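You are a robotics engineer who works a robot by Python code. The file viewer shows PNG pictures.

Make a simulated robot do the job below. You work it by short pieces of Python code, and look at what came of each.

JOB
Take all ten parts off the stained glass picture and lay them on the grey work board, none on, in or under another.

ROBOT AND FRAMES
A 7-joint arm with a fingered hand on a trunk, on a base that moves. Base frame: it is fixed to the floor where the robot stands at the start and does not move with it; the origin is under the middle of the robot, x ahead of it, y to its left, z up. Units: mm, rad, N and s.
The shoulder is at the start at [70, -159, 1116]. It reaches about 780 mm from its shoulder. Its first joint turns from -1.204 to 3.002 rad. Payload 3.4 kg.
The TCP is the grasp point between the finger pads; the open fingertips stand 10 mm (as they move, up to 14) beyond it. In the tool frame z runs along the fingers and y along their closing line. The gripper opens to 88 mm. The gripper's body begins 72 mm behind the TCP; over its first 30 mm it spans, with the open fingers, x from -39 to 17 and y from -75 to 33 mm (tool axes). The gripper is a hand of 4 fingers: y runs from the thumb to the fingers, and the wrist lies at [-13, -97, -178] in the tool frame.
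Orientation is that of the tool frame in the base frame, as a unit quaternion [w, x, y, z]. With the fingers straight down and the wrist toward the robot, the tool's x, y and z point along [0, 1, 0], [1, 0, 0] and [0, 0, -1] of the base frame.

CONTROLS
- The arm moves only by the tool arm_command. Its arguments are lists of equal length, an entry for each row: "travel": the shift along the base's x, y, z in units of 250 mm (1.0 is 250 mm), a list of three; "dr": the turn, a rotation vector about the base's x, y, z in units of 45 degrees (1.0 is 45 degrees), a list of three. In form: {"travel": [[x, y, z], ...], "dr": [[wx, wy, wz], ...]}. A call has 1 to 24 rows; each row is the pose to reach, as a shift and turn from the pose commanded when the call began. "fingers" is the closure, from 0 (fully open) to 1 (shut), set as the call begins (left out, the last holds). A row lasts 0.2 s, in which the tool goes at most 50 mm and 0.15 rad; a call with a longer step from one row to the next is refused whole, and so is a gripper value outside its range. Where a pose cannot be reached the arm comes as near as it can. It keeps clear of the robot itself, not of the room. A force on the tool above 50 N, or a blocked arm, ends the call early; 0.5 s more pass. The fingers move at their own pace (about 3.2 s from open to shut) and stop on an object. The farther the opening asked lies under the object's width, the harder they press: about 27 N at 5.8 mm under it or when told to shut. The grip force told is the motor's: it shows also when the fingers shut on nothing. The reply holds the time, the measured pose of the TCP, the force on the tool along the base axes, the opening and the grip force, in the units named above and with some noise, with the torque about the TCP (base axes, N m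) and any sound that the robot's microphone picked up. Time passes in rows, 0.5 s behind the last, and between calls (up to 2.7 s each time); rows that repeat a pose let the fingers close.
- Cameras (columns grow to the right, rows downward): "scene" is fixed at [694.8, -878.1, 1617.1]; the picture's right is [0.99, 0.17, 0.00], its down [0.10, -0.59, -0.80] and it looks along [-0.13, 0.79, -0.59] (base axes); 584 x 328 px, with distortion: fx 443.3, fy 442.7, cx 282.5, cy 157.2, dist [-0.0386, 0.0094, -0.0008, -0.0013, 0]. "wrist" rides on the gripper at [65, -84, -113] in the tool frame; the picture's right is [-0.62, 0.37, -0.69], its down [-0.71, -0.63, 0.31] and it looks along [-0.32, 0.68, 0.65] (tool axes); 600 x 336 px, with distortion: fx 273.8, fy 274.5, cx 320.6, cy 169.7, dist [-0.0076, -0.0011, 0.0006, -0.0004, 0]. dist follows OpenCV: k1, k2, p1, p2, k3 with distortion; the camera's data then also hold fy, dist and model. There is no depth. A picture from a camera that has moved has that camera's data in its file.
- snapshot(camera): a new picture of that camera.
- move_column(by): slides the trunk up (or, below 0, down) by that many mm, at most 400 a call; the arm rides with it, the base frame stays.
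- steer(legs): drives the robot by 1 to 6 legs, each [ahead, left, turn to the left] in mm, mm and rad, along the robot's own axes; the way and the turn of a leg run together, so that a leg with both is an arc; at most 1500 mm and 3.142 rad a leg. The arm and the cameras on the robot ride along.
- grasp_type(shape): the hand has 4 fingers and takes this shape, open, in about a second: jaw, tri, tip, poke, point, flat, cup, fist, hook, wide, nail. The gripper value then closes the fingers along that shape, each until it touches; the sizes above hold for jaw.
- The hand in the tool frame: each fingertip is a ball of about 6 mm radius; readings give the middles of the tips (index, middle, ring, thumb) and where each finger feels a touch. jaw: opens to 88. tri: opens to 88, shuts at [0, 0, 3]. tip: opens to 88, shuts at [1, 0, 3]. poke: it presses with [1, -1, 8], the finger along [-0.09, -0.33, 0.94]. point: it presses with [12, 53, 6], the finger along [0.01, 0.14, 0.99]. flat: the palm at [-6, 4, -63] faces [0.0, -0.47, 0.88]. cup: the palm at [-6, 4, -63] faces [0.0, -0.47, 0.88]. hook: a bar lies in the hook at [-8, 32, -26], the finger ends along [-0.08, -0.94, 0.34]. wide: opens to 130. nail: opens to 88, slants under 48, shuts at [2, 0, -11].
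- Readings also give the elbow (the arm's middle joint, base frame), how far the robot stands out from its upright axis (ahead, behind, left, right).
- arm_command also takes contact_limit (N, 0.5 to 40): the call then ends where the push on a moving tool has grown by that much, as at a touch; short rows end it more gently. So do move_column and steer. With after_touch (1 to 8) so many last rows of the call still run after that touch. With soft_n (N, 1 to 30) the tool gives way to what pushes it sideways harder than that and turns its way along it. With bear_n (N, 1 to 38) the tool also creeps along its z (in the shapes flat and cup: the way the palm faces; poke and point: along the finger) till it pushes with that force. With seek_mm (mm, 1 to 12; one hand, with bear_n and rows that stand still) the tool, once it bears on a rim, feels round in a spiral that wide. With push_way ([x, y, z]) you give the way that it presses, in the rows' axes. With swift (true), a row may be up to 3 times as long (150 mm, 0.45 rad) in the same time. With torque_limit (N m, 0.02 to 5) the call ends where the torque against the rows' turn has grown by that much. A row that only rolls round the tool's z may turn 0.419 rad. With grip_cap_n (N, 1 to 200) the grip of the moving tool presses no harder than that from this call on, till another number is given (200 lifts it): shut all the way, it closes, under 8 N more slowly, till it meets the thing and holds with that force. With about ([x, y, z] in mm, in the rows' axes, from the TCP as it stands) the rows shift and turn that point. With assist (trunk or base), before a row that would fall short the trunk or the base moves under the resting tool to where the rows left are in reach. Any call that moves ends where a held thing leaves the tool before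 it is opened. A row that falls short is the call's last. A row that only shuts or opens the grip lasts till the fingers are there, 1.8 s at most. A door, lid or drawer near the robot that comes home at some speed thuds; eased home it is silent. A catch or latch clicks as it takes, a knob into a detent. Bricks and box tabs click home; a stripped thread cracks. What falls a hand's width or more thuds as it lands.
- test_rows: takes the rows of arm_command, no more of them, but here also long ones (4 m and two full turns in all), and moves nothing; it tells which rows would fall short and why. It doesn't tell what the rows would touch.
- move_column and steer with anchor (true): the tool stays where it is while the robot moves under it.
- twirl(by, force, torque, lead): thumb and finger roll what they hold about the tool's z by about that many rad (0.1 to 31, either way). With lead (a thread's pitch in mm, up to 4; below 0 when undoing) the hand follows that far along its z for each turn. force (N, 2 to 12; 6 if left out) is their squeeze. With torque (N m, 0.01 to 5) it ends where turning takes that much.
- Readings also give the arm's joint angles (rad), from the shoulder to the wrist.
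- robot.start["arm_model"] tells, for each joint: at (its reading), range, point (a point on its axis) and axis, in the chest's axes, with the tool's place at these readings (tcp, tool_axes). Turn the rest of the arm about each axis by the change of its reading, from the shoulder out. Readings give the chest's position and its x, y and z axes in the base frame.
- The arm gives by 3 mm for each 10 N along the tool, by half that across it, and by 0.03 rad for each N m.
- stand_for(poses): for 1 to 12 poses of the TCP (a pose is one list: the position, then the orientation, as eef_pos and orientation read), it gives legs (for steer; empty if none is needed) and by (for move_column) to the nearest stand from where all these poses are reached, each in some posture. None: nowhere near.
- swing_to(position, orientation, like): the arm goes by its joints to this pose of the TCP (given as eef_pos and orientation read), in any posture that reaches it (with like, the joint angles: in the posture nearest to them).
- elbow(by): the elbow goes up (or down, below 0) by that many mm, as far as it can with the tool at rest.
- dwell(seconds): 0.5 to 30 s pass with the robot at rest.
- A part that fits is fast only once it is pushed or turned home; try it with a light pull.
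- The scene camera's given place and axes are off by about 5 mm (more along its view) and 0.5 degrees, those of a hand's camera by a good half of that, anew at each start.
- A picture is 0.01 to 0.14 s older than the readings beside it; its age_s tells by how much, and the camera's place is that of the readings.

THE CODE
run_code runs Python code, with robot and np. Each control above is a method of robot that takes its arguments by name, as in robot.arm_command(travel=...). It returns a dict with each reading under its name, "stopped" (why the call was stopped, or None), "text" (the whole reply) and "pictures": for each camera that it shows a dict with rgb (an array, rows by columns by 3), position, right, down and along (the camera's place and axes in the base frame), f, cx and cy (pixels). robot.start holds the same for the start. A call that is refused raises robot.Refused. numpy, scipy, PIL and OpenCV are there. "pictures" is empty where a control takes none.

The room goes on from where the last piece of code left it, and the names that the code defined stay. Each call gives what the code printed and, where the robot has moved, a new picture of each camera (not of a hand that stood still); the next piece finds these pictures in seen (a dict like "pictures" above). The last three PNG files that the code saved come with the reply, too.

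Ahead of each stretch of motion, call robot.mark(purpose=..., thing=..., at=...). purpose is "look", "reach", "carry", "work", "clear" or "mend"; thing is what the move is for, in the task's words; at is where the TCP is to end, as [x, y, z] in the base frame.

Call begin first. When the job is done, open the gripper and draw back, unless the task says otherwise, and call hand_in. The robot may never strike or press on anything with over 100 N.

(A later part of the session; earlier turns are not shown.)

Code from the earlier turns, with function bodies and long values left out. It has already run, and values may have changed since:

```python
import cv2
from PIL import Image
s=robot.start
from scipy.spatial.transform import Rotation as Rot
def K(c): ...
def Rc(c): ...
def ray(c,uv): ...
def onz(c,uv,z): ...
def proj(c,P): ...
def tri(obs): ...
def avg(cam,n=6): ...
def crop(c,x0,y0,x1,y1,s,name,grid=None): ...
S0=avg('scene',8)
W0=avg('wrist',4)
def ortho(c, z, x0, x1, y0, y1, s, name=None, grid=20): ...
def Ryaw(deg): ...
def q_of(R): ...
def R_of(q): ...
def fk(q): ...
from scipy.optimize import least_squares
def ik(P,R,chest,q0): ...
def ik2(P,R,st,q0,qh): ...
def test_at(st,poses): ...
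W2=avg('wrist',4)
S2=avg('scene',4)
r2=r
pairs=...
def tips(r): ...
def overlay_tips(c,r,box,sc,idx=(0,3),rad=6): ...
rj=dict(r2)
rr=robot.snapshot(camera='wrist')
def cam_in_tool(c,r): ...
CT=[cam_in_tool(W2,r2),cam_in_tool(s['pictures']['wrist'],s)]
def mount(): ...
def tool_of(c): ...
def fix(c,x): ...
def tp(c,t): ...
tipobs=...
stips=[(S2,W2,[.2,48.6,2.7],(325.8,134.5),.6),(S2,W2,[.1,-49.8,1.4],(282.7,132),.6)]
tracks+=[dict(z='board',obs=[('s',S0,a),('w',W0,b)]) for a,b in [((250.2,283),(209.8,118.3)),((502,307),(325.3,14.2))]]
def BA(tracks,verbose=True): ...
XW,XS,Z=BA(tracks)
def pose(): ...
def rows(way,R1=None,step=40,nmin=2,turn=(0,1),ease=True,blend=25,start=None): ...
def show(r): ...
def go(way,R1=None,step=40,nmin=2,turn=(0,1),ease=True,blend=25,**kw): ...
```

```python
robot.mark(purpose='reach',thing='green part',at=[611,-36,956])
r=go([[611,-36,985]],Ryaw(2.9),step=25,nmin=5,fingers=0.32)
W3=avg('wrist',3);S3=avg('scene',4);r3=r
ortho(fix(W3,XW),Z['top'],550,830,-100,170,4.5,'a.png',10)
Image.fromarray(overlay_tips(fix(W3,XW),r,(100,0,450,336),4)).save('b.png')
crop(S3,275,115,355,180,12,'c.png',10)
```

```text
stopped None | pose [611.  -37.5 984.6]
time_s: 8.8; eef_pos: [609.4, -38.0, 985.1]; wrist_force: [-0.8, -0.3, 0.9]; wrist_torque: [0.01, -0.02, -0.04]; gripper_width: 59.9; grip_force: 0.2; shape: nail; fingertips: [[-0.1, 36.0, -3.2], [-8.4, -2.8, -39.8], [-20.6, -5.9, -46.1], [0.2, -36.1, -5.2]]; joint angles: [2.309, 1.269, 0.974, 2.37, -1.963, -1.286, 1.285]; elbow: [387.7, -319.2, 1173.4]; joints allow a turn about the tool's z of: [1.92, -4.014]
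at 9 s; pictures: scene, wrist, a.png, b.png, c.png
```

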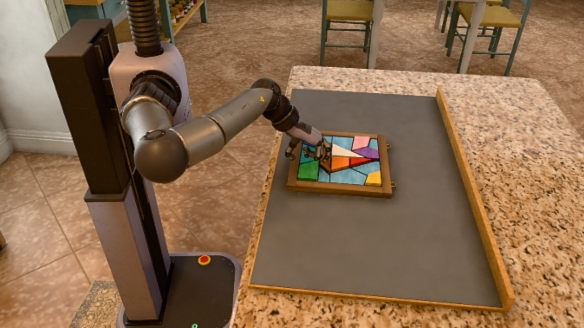

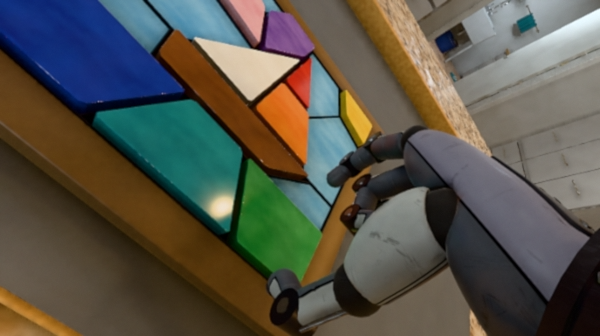

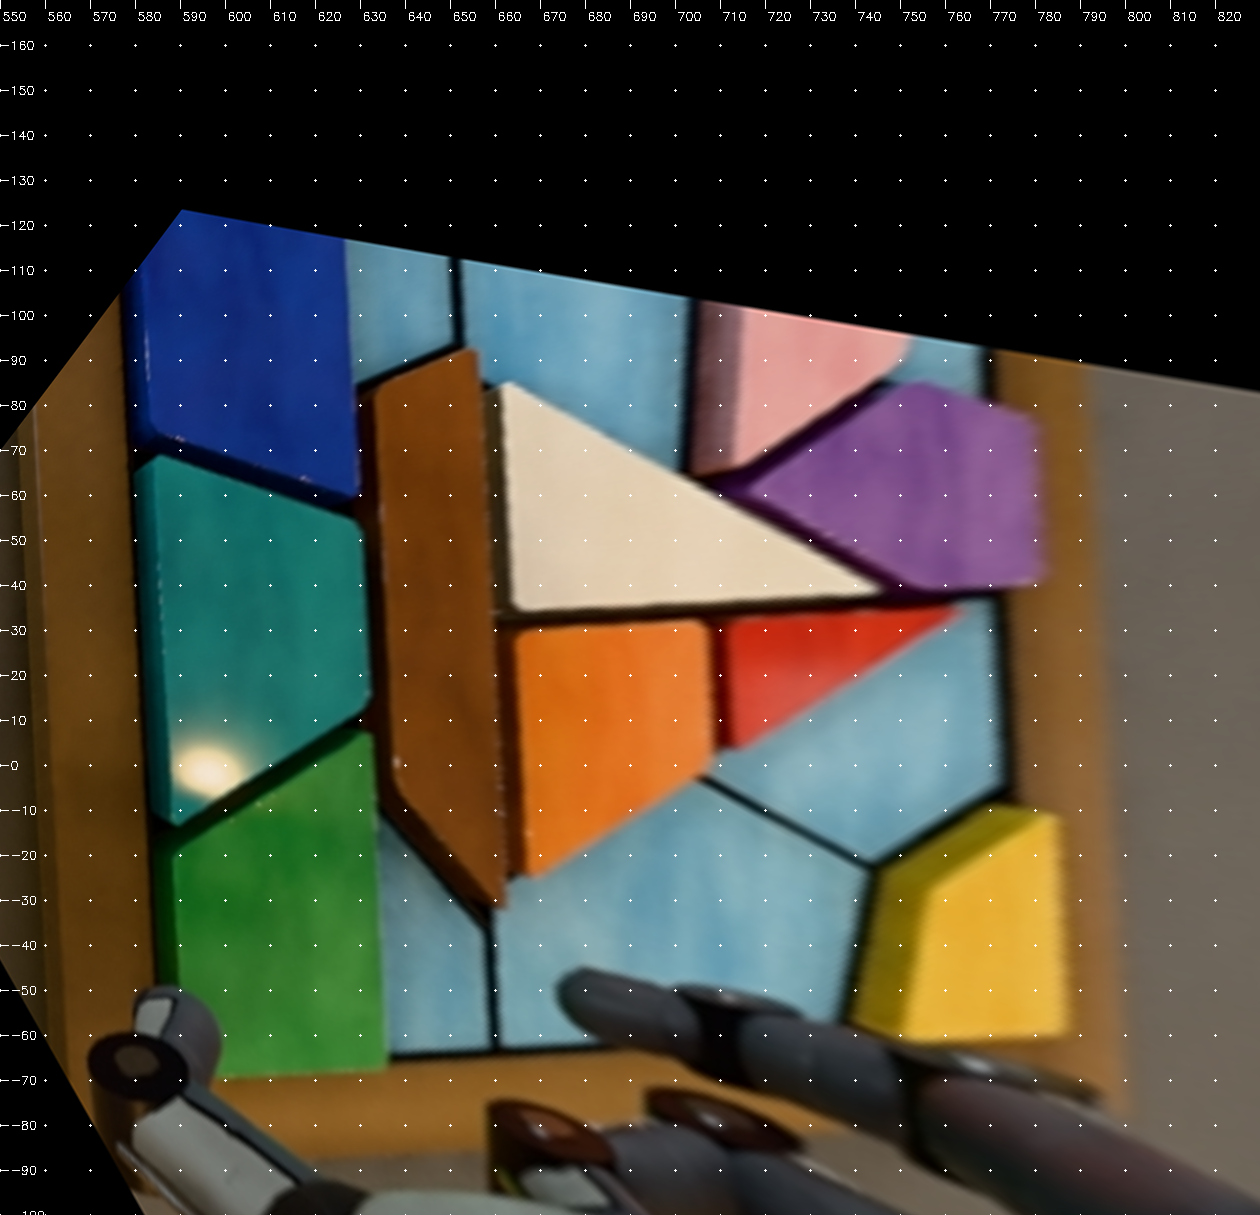

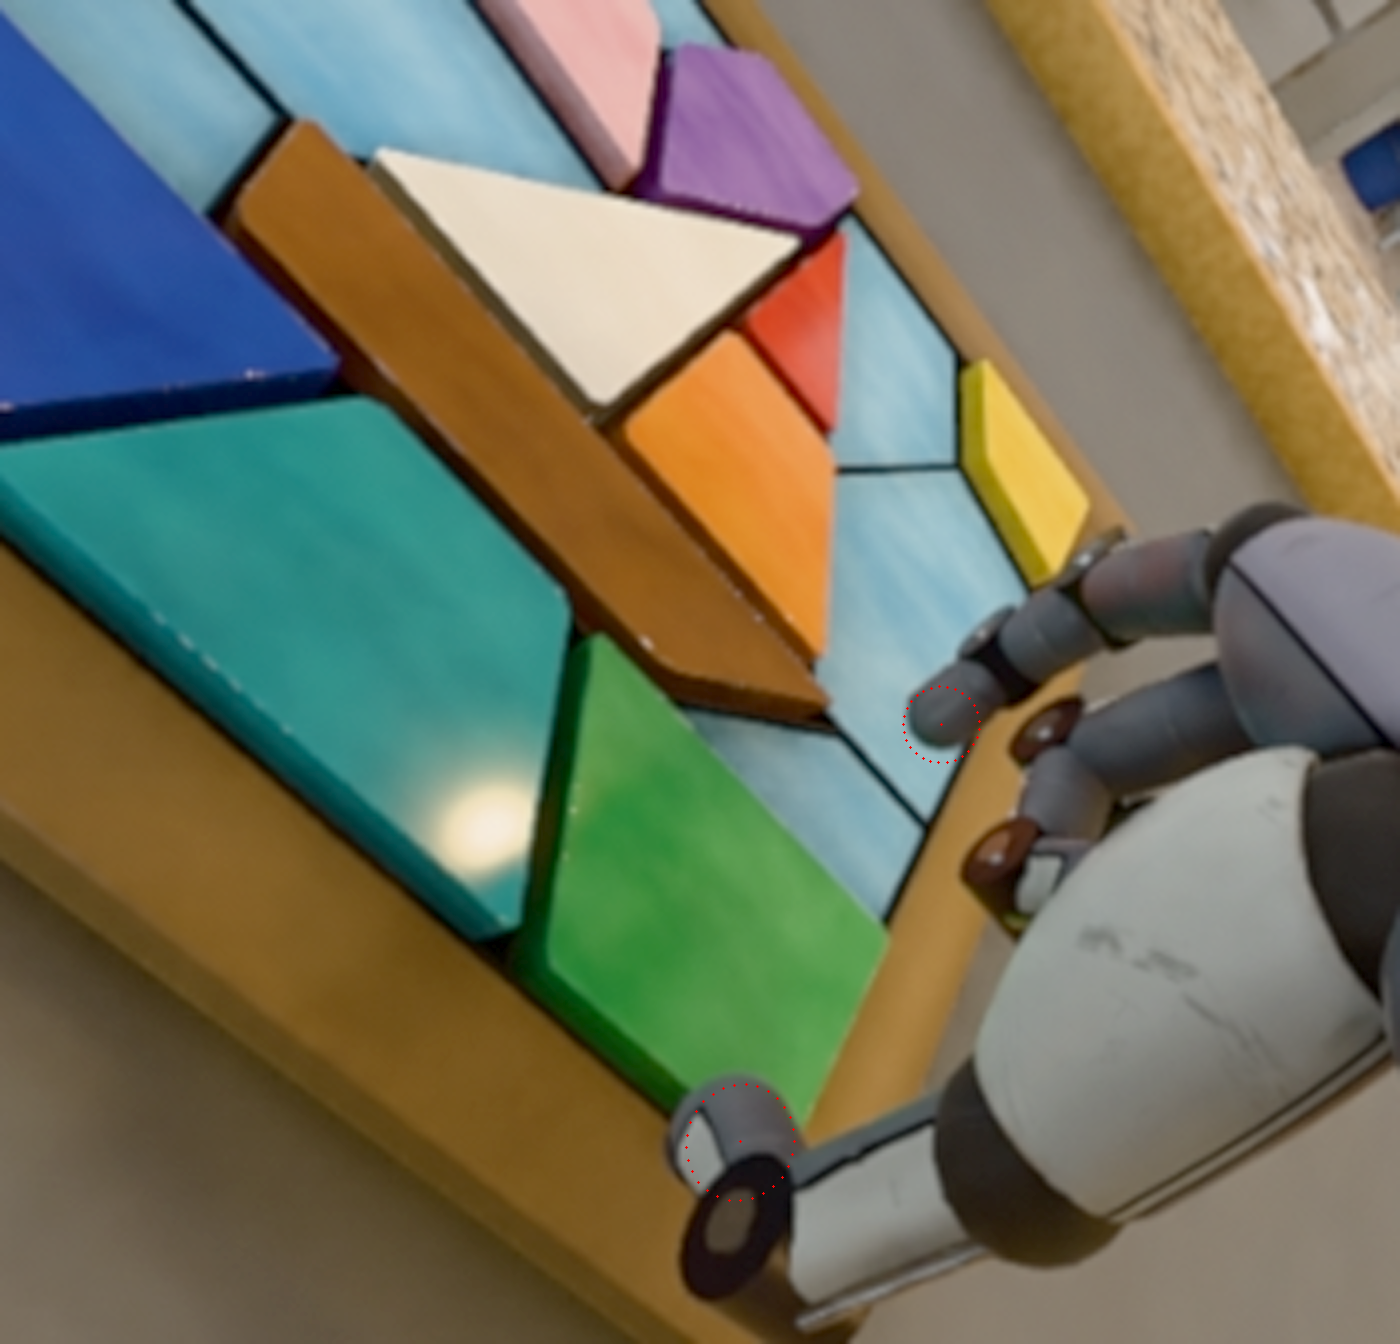

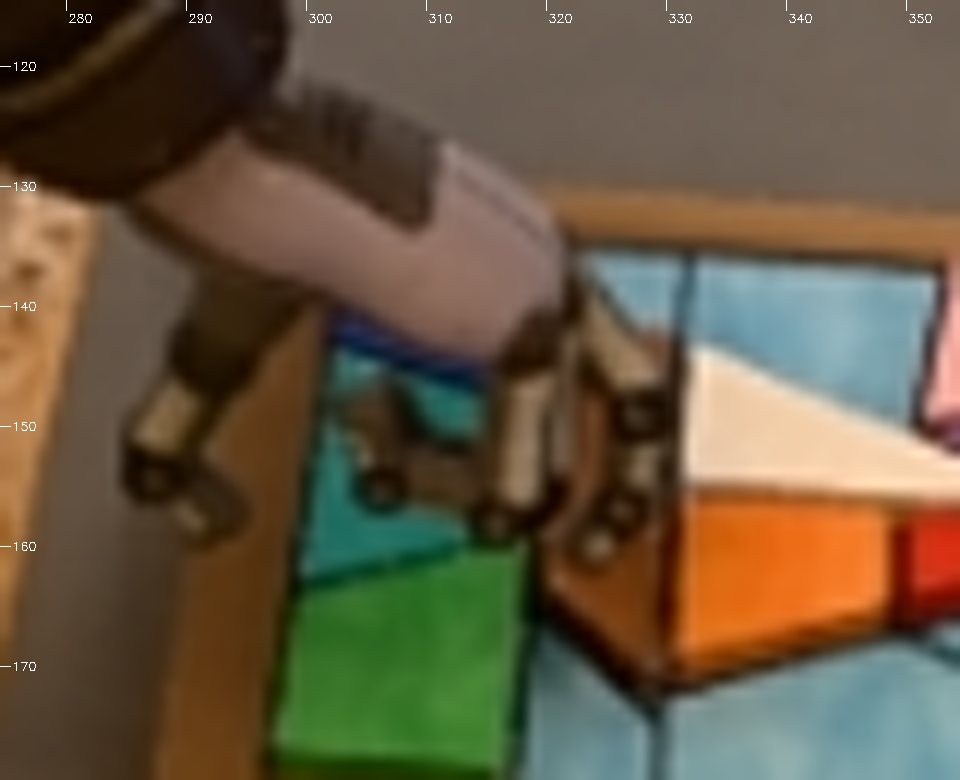

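```python
def o2w(u,v,x0=550,y1=170,sc=4.5): return np.array([x0+u/sc,y1-v/sc])
def match(cA,cB,xy,z,h=7,sr=5,sc=5):
    a=ortho(fix(cA,XW),z,xy[0]-h,xy[0]+h,xy[1]-h,xy[1]+h,sc,grid=0).astype(np.float32)
    b=ortho(fix(cB,XW),z,xy[0]-h-sr,xy[0]+h+sr,xy[1]-h-sr,xy[1]+h+sr,sc,grid=0).astype(np.float32)
    m=cv2.matchTemplate(b,a,cv2.TM_CCOEFF_NORMED);_,v,_,l=cv2.minMaxLoc(m)
    d=np.array([l[0]/sc-sr,-(l[1]/sc-sr)])
    return proj(fix(cA,XW),[*xy,z])[0],proj(fix(cB,XW),[*(xy+d),z])[0],v,d
tracks2=[]
for xy in [(664,36),(705,31),(740,40),(717,61),(711,32),(629,10),(628,56),(662,83),(755,-25),(586,68),(778,41),(751,-60)]:
    a,b,v,d=match(W2,W3,np.array(xy,float),Z['top'],h=5);print(xy,round(v,2),d)
    if v>.9: tracks2.append(dict(z='top',obs=[('w',W2,a),('w',W3,b)]))
for uv in [(880,870),(497,1055)]:
    xy=onz(fix(W2,XW),proj(fix(W2,XW),[*o2w(*uv),Z['top']]),947)[0,:2]
    a,b,v,d=match(W2,W3,xy,947,h=5);print(xy,round(v,2),d)
    tracks2.append(dict(z='pane',obs=[('w',W2,a),('w',W3,b)]))
tipobs=tipobs[:4]+[(W3,[-.1,36,-3.2],(334.5,178),1),(W3,[.2,-36.1,-5.2],(283.8,284.5),1.2)]
XW,XS,Z=BA(tracks+tracks2)
A=ortho(fix(W2,XW),Z['top'],550,830,-100,170,4.5,'a.png',10);B=ortho(fix(W3,XW),Z['top'],550,830,-100,170,4.5,None,10)
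Image.fromarray((A//2+B//2)).save('b.png')
print(mount())
```

```text
(664, 36) 0.99 [ 1.4 -0.2]
(705, 31) 0.99 [ 1.4 -0.2]
(740, 40) 1.0 [ 1.4 -0.4]
(717, 61) 0.99 [ 1.6 -0.4]
(711, 32) 0.99 [ 1.4 -0.2]
(629, 10) 0.98 [ 1.  -0.2]
(628, 56) 0.99 [ 1.2 -0.4]
(662, 83) 0.97 [ 1.6 -0.4]
(755, -25) 0.95 [ 1.4 -0.6]
(586, 68) 0.99 [ 1.2 -0.4]
(778, 41) 0.96 [ 1.2 -0.2]
(751, -60) 0.92 [ 0.8 -0.4]
[754.4408533  -25.22934657] 0.99 [ 2.  -0.4]
[666.06834323 -67.91580705] 0.99 [ 1.8 -0.6]
[-1.7028e+00 -2.5101e+00  4.0540e+00 -7.0000e-04 -8.1000e-03 -1.9000e-03] [-0.025  -0.5714  0.6167  0.0018  0.0023  0.0026] {'board': (np.float64(931.5), np.float64(2.0)), 'pane': (np.float64(949.2), np.float64(2.7)), 'top': (np.float64(955.9), np.float64(0.8))} 0.4666810068085172 [-0.2  1.2 -0.  -0.5 -0.5  0.5 -0.1 -1.3  0.3  0.7  0.7 -1.1 -0.6  0.4
 -0.3 -0.8]
(array([  64.74045583,  -85.89654507, -113.39394558]), array([[-0.61887138,  0.36858581, -0.69364452],
       [-0.71511426, -0.62972787,  0.30340467],
       [-0.32497663,  0.68380356,  0.65330152]]))
at 9 s; pictures: a.png, b.png
```

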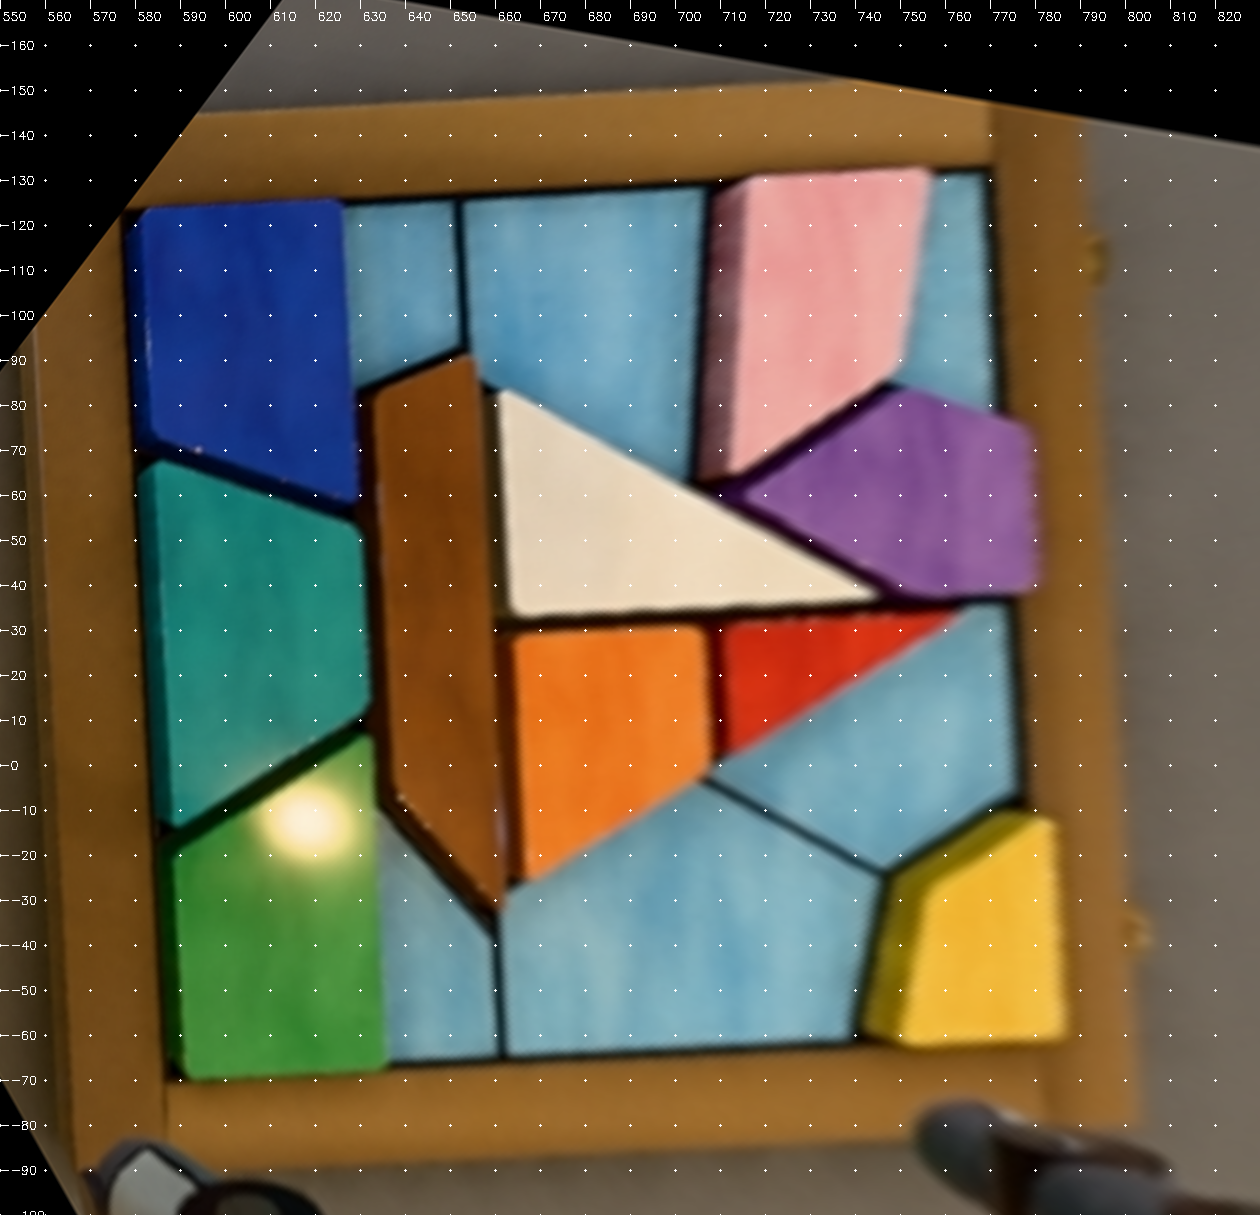

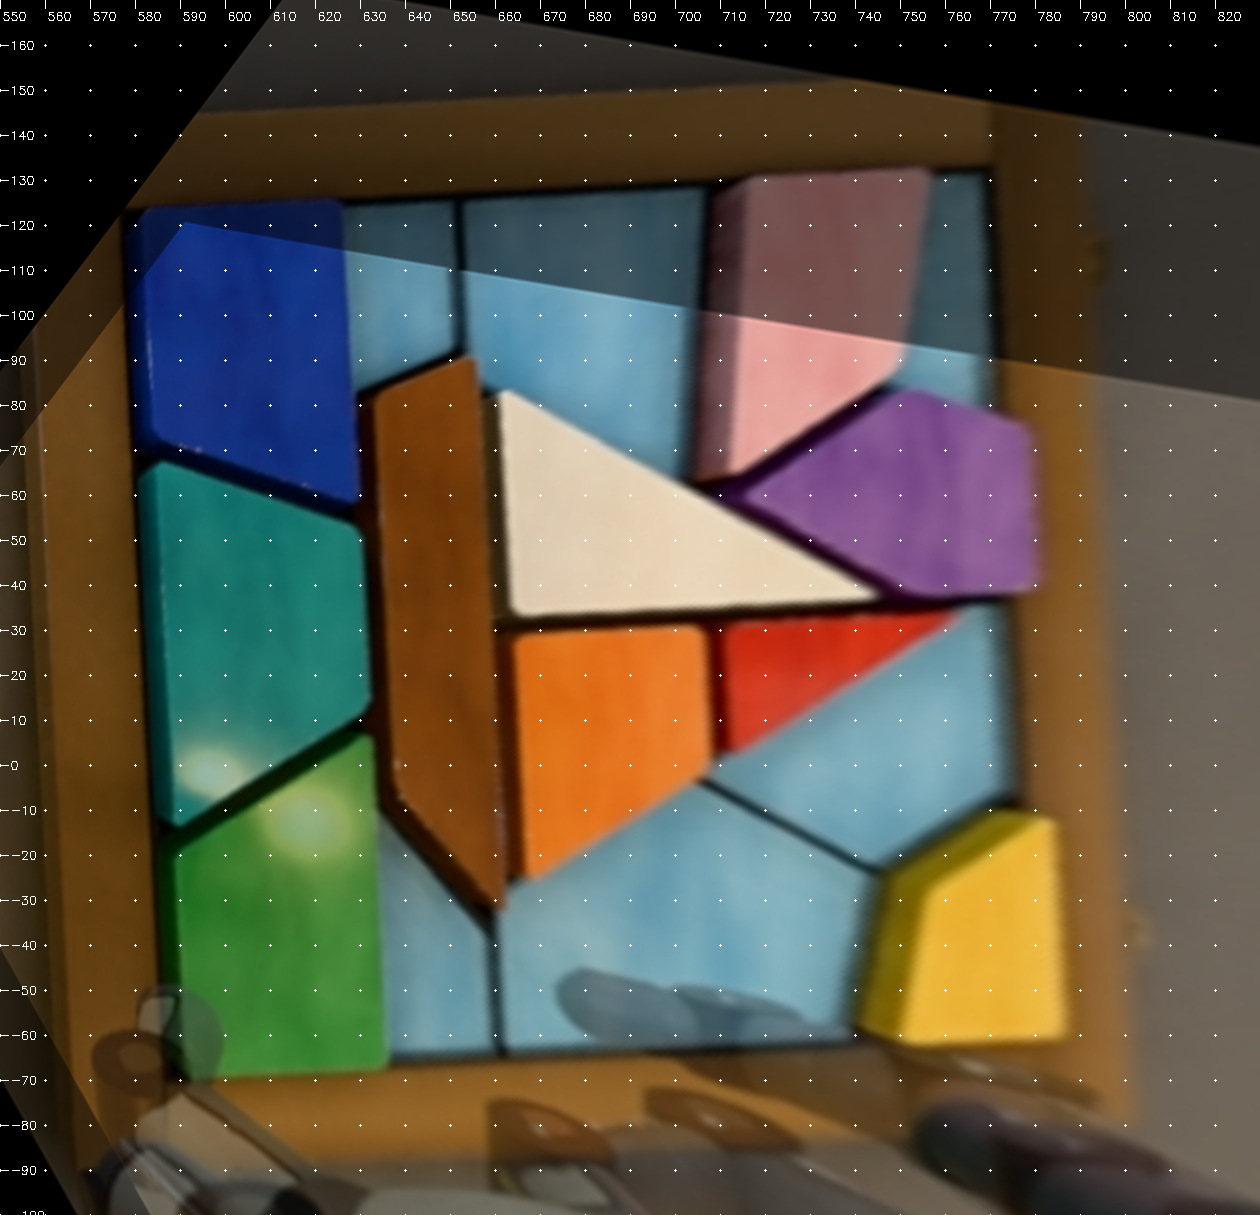

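```python
def show(r):
    c=robot.snapshot(camera='wrist')['pictures']['wrist']
    CT2.append(cam_in_tool(c,r))
    print('stopped',r['stopped'],'| pose',tool_of(c)[0].round(1))
    print('; '.join(l for l in r['text'].split('\n') if not l.startswith(('chest','stands','robot x','trunk','orientation','joints allow','elbow'))))
CT2=[]
r=go([[612,-38,962],[612,-38,945]],Ryaw(2.9),step=4,ease=False,blend=5,contact_limit=3)
W4=avg('wrist',2)
Image.fromarray(overlay_tips(fix(W4,XW),r,(150,100,420,336),5)).save('b.png')
crop(avg('scene',4),275,125,355,190,12,'c.png',10)
```

```text
stopped stopped in row 10: the force on the tool changed by as much as was asked; the commanded pose now lies on the row's line, as far along as the tool got | pose [611.9 -36.2 952.8]
time_s: 11.3; eef_pos: [609.6, -36.7, 953.3]; wrist_force: [-0.5, 0.2, 0.6]; wrist_torque: [-0.02, 0.01, -0.01]; gripper_width: 60.2; grip_force: 0.0; shape: nail; fingertips: [[-0.1, 36.0, -3.2], [-8.4, -2.8, -39.8], [-20.6, -5.9, -46.1], [0.5, -37.2, -3.8]]; touch: [-, -, -, [-2.5, -36.9, 4.0]]; joint angles: [2.246, 1.255, 0.915, 2.375, -2.072, -1.234, 1.354]; stopped in row 10: the force on the tool changed by as much as was asked; the commanded pose now lies on the row's line, as far along as the tool got
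at 11 s; pictures: scene, wrist, b.png, c.png
```

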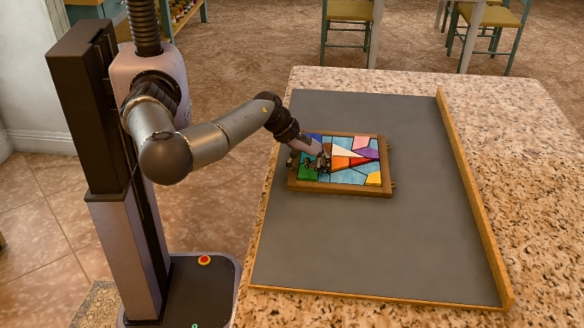

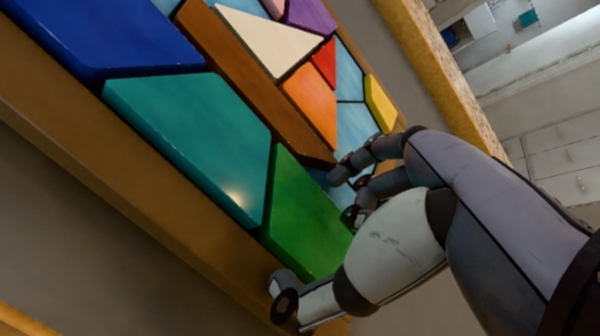

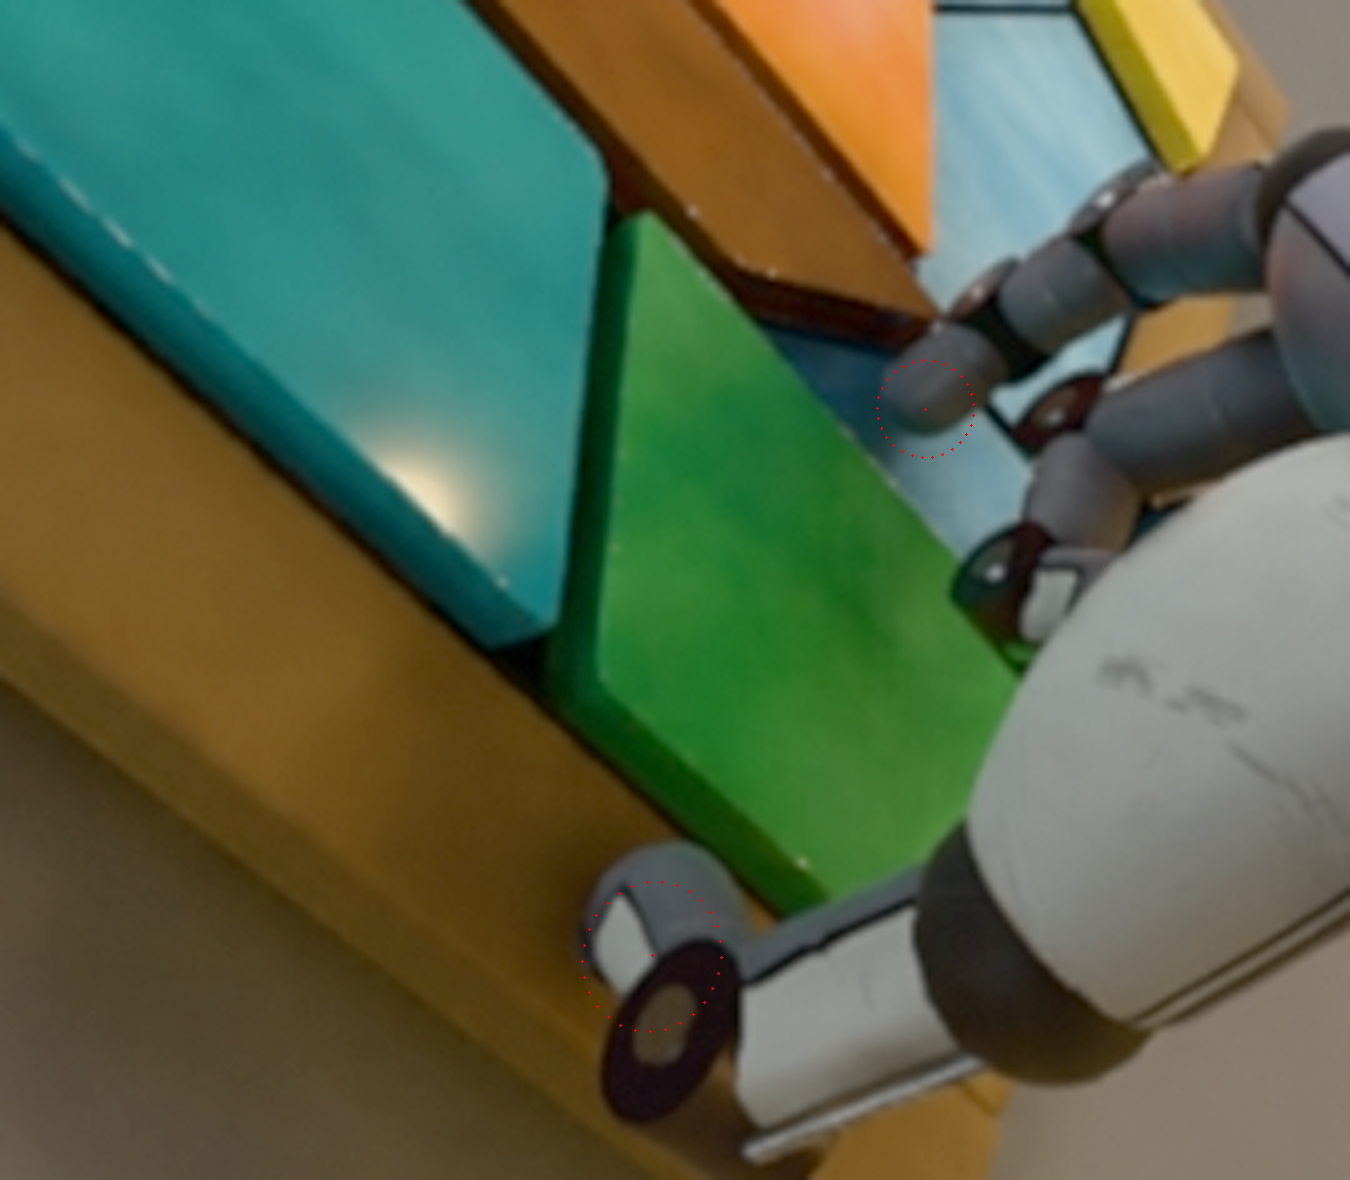

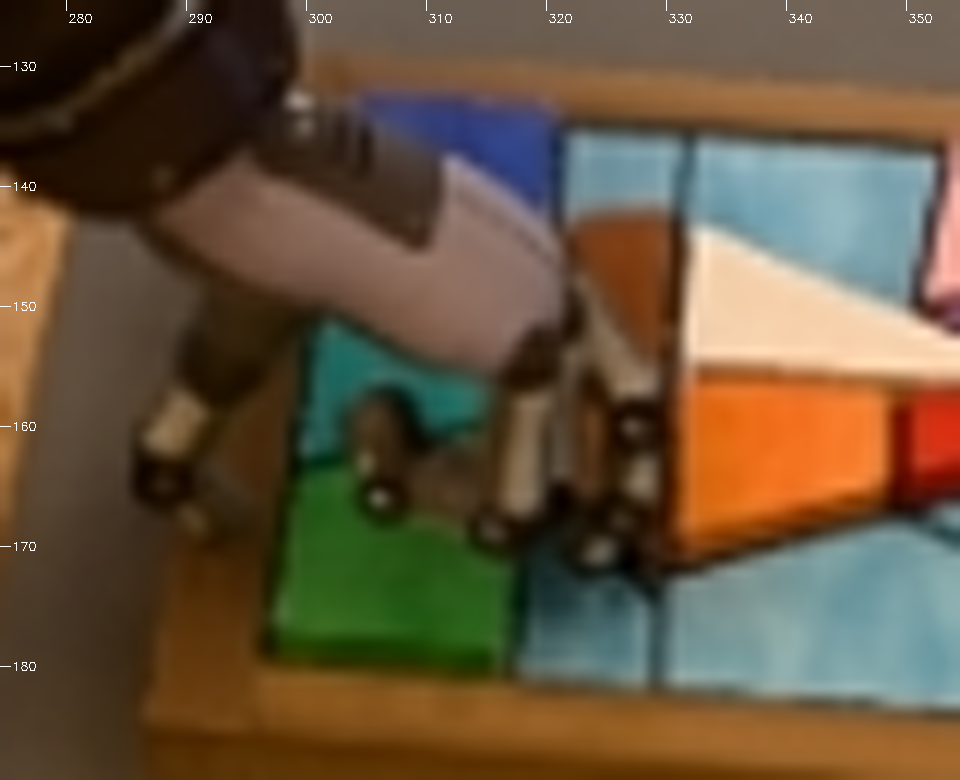

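```python
def still(n,**kw):
    r=robot.arm_command(travel=[[0,0,0]]*n,dr=[[0,0,0]]*n,**kw);show(r);return r
def look(r,box=(150,100,420,336),sc=5,name='b.png'):
    c=avg('wrist',2);Image.fromarray(overlay_tips(fix(c,XW),r,box,sc)).save(name);return c
r=still(5,fingers=1-50/88,bear_n=3,grip_cap_n=8)
W5=look(r)
crop(avg('scene',4),275,125,355,190,12,'c.png',10)
```

```text
stopped None | pose [612.3 -36.8 946.4]
time_s: 12.9; eef_pos: [612.3, -35.3, 947.6]; wrist_force: [0.4, 0.3, 0.3]; mean force: [0.31, -0.13, -0.04]; wrist_torque: [0.01, -0.01, -0.01]; gripper_width: 50.3; grip_force: 0.0; shape: nail; fingertips: [[0.0, 30.9, -8.3], [-7.2, -2.6, -38.7], [-20.6, -5.9, -46.1], [0.6, -31.5, -10.5]]; joint angles: [2.234, 1.255, 0.904, 2.379, -2.096, -1.225, 1.365]
at 13 s; pictures: scene, wrist, b.png, c.png
```

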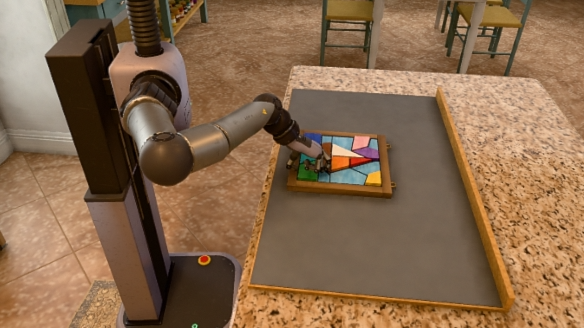

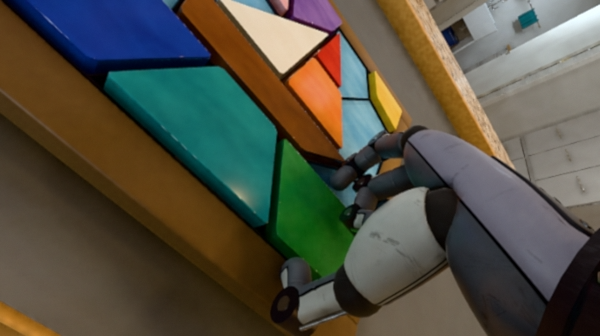

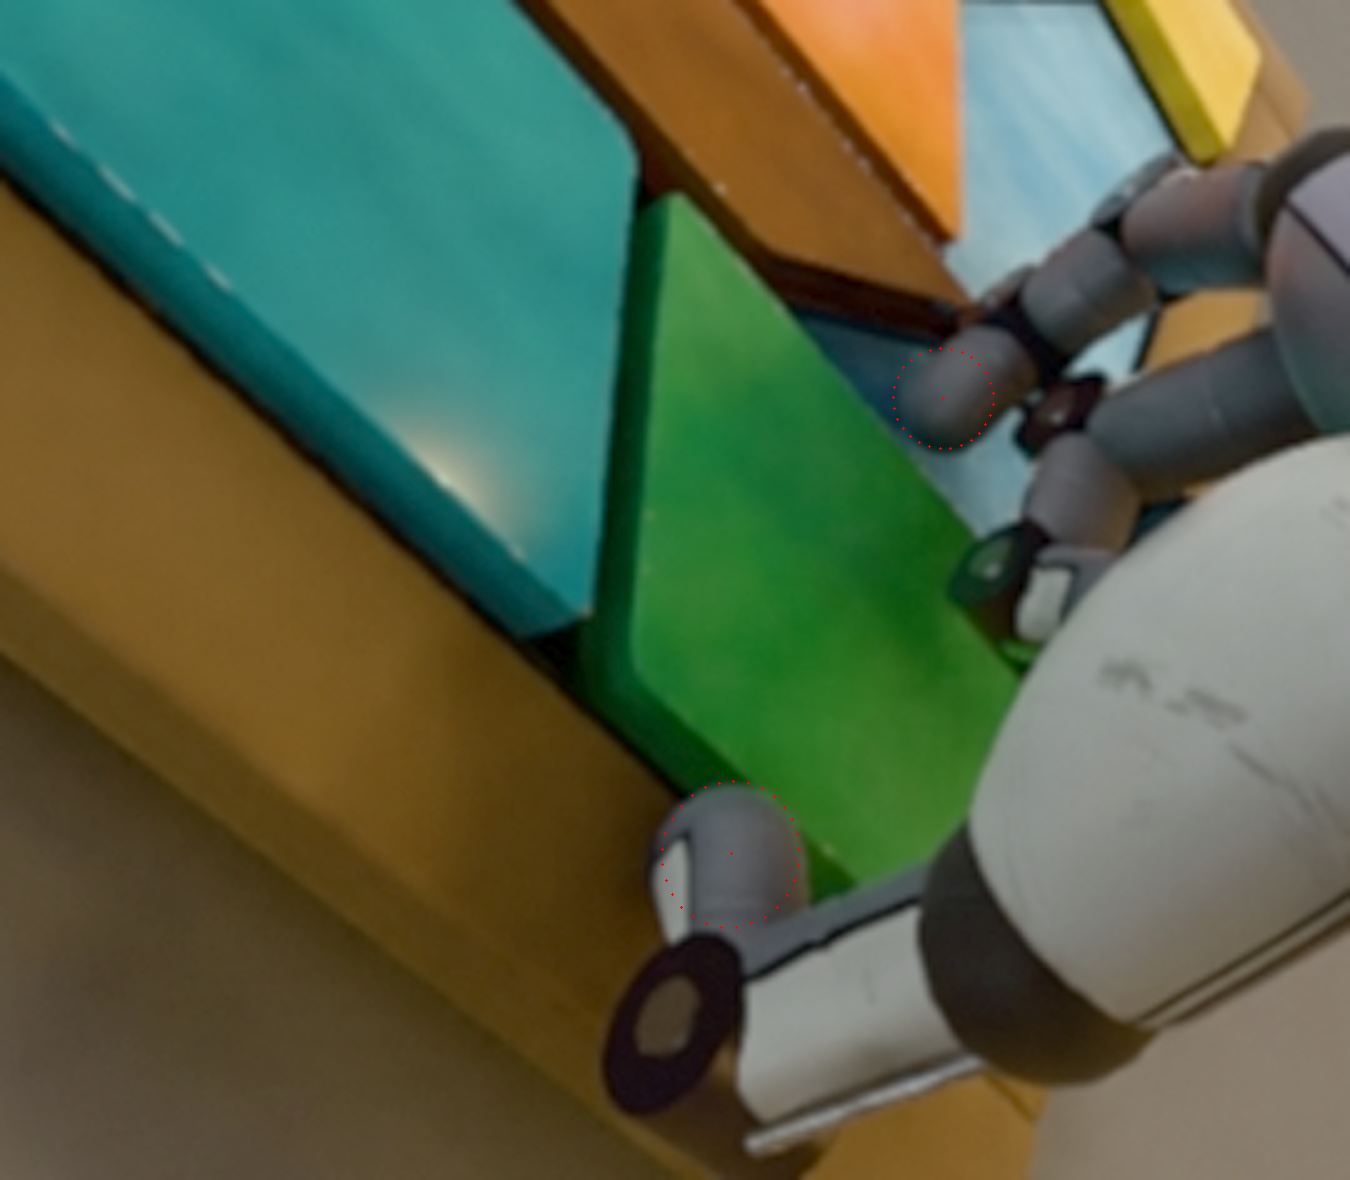

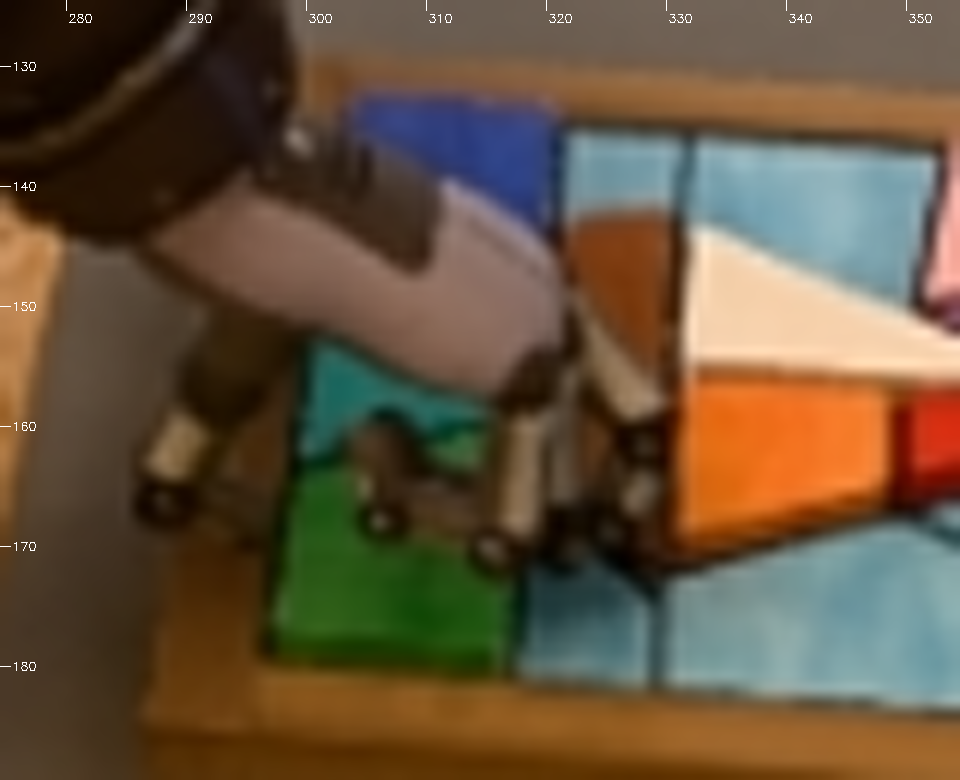

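```python
r=still(3,bear_n=3)
r=still(5,fingers=1,bear_n=3,grip_cap_n=8)
W5=look(r)
```

```text
stopped None | pose [613.1 -36.3 946.1]
time_s: 13.9; eef_pos: [612.8, -37.9, 946.4]; wrist_force: [-1.2, 0.4, 4.2]; mean force: [-0.37, 0.12, 2.61]; wrist_torque: [-0.02, 0.12, 0.0]; gripper_width: 50.3; grip_force: 0.1; shape: nail; fingertips: [[0.0, 30.9, -8.3], [-7.2, -2.6, -38.7], [-20.6, -5.9, -46.1], [-0.1, -31.0, -9.8]]; touch: [-, -, -, [-2.8, -27.7, -3.3]]; joint angles: [2.231, 1.253, 0.902, 2.377, -2.098, -1.22, 1.367]
stopped None | pose [613.2 -35.4 945.3]
time_s: 16.1; eef_pos: [611.0, -37.0, 945.9]; wrist_force: [0.6, -0.6, 3.5]; mean force: [0.43, -0.35, 3.03]; wrist_torque: [0.0, -0.06, -0.02]; gripper_width: 41.6; grip_force: 7.8; shape: nail; fingertips: [[-0.4, 27.0, -10.6], [-6.5, -2.0, -48.8], [-21.7, -3.8, -54.6], [1.3, -26.8, -11.9]]; touch: [[0.1, 24.5, -6.7], -, -, [0.9, -23.3, -10.4]]; joint angles: [2.229, 1.257, 0.899, 2.379, -2.108, -1.218, 1.37]
at 16 s; pictures: scene, wrist, b.png
```

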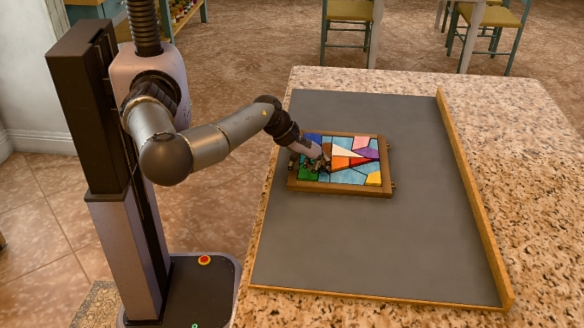

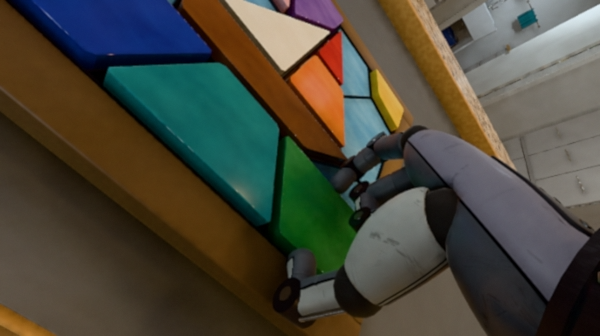

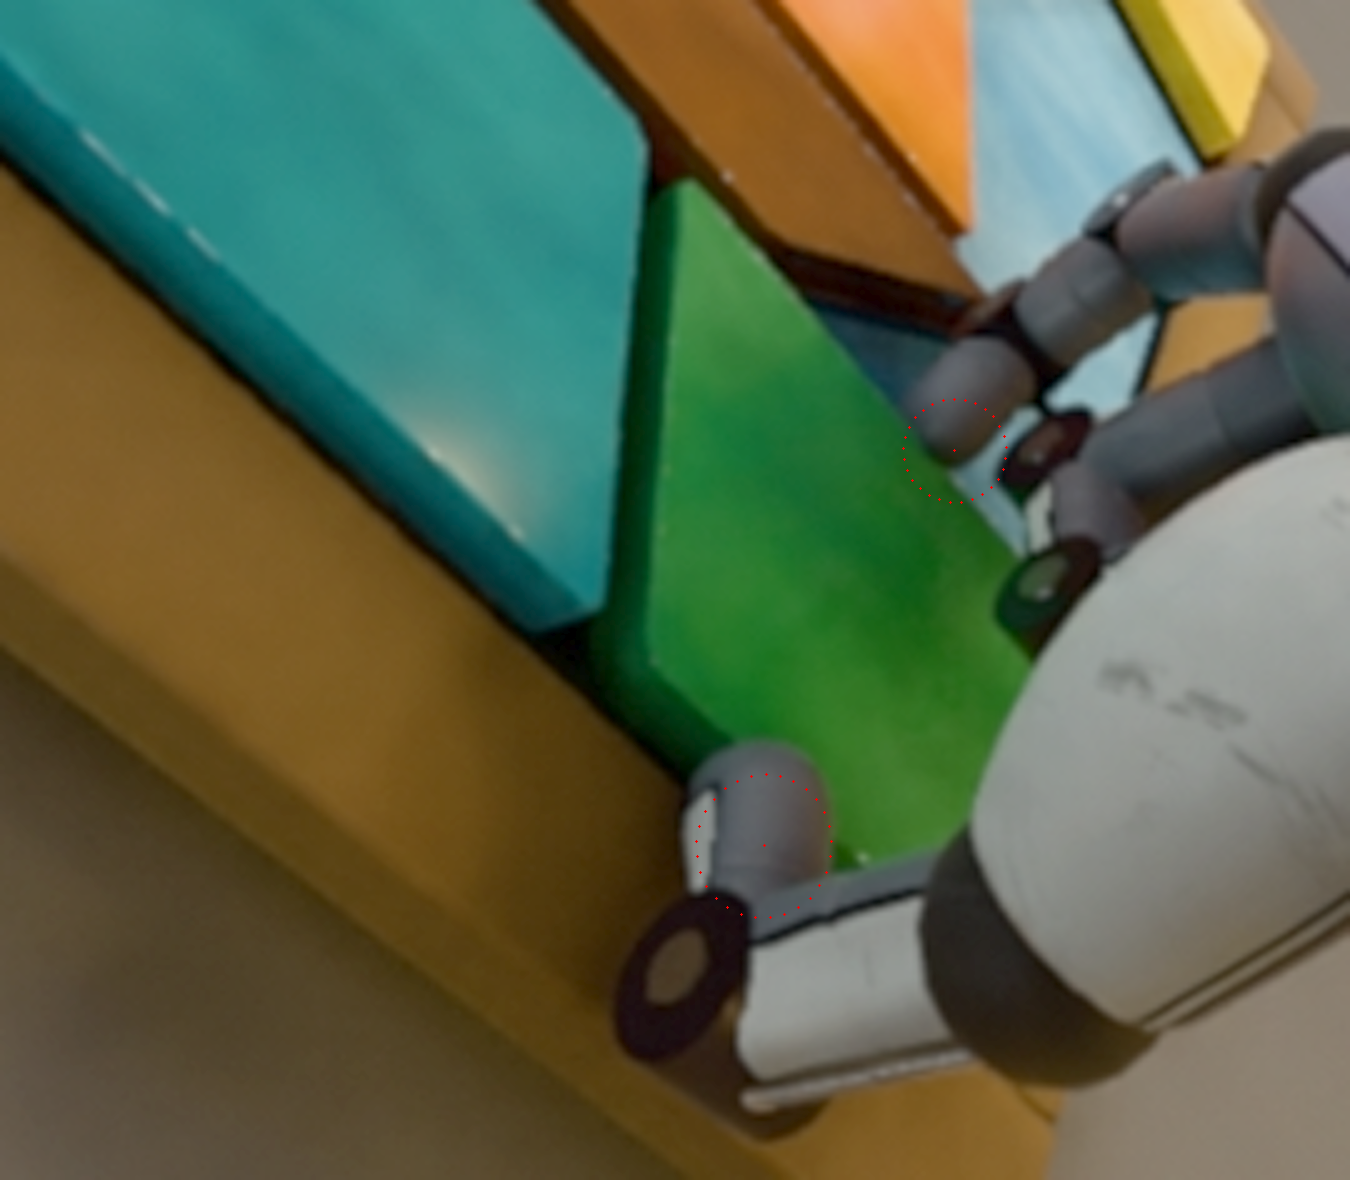

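```python
def rel(ds,**kw):
    r=robot.arm_command(travel=(np.array(ds,float)/250).tolist(),dr=[[0,0,0]]*len(ds),**kw);show(r);return r
robot.mark(purpose='carry',thing='green part',at=[640,-285,940])
r=rel([[0,0,z] for z in (3,7,12,19,27,35)])
W6=look(r)
crop(avg('scene',4),275,125,355,190,12,'c.png',10)
```

```text
stopped None | pose [611.9 -36.6 978.7]
time_s: 17.8; eef_pos: [611.2, -37.2, 979.0]; wrist_force: [0.1, -1.4, -1.1]; wrist_torque: [-0.01, -0.02, 0.0]; gripper_width: 40.4; grip_force: 8.3; shape: nail; fingertips: [[0.2, 26.1, -11.6], [-6.5, -2.0, -48.8], [-20.3, -2.4, -55.1], [1.3, -26.8, -11.9]]; touch: [[-3.0, 24.4, -6.3], -, -, [-2.3, -22.6, -4.1]]; joint angles: [2.311, 1.258, 0.946, 2.368, -1.983, -1.272, 1.309]
at 18 s; pictures: scene, wrist, b.png, c.png
```

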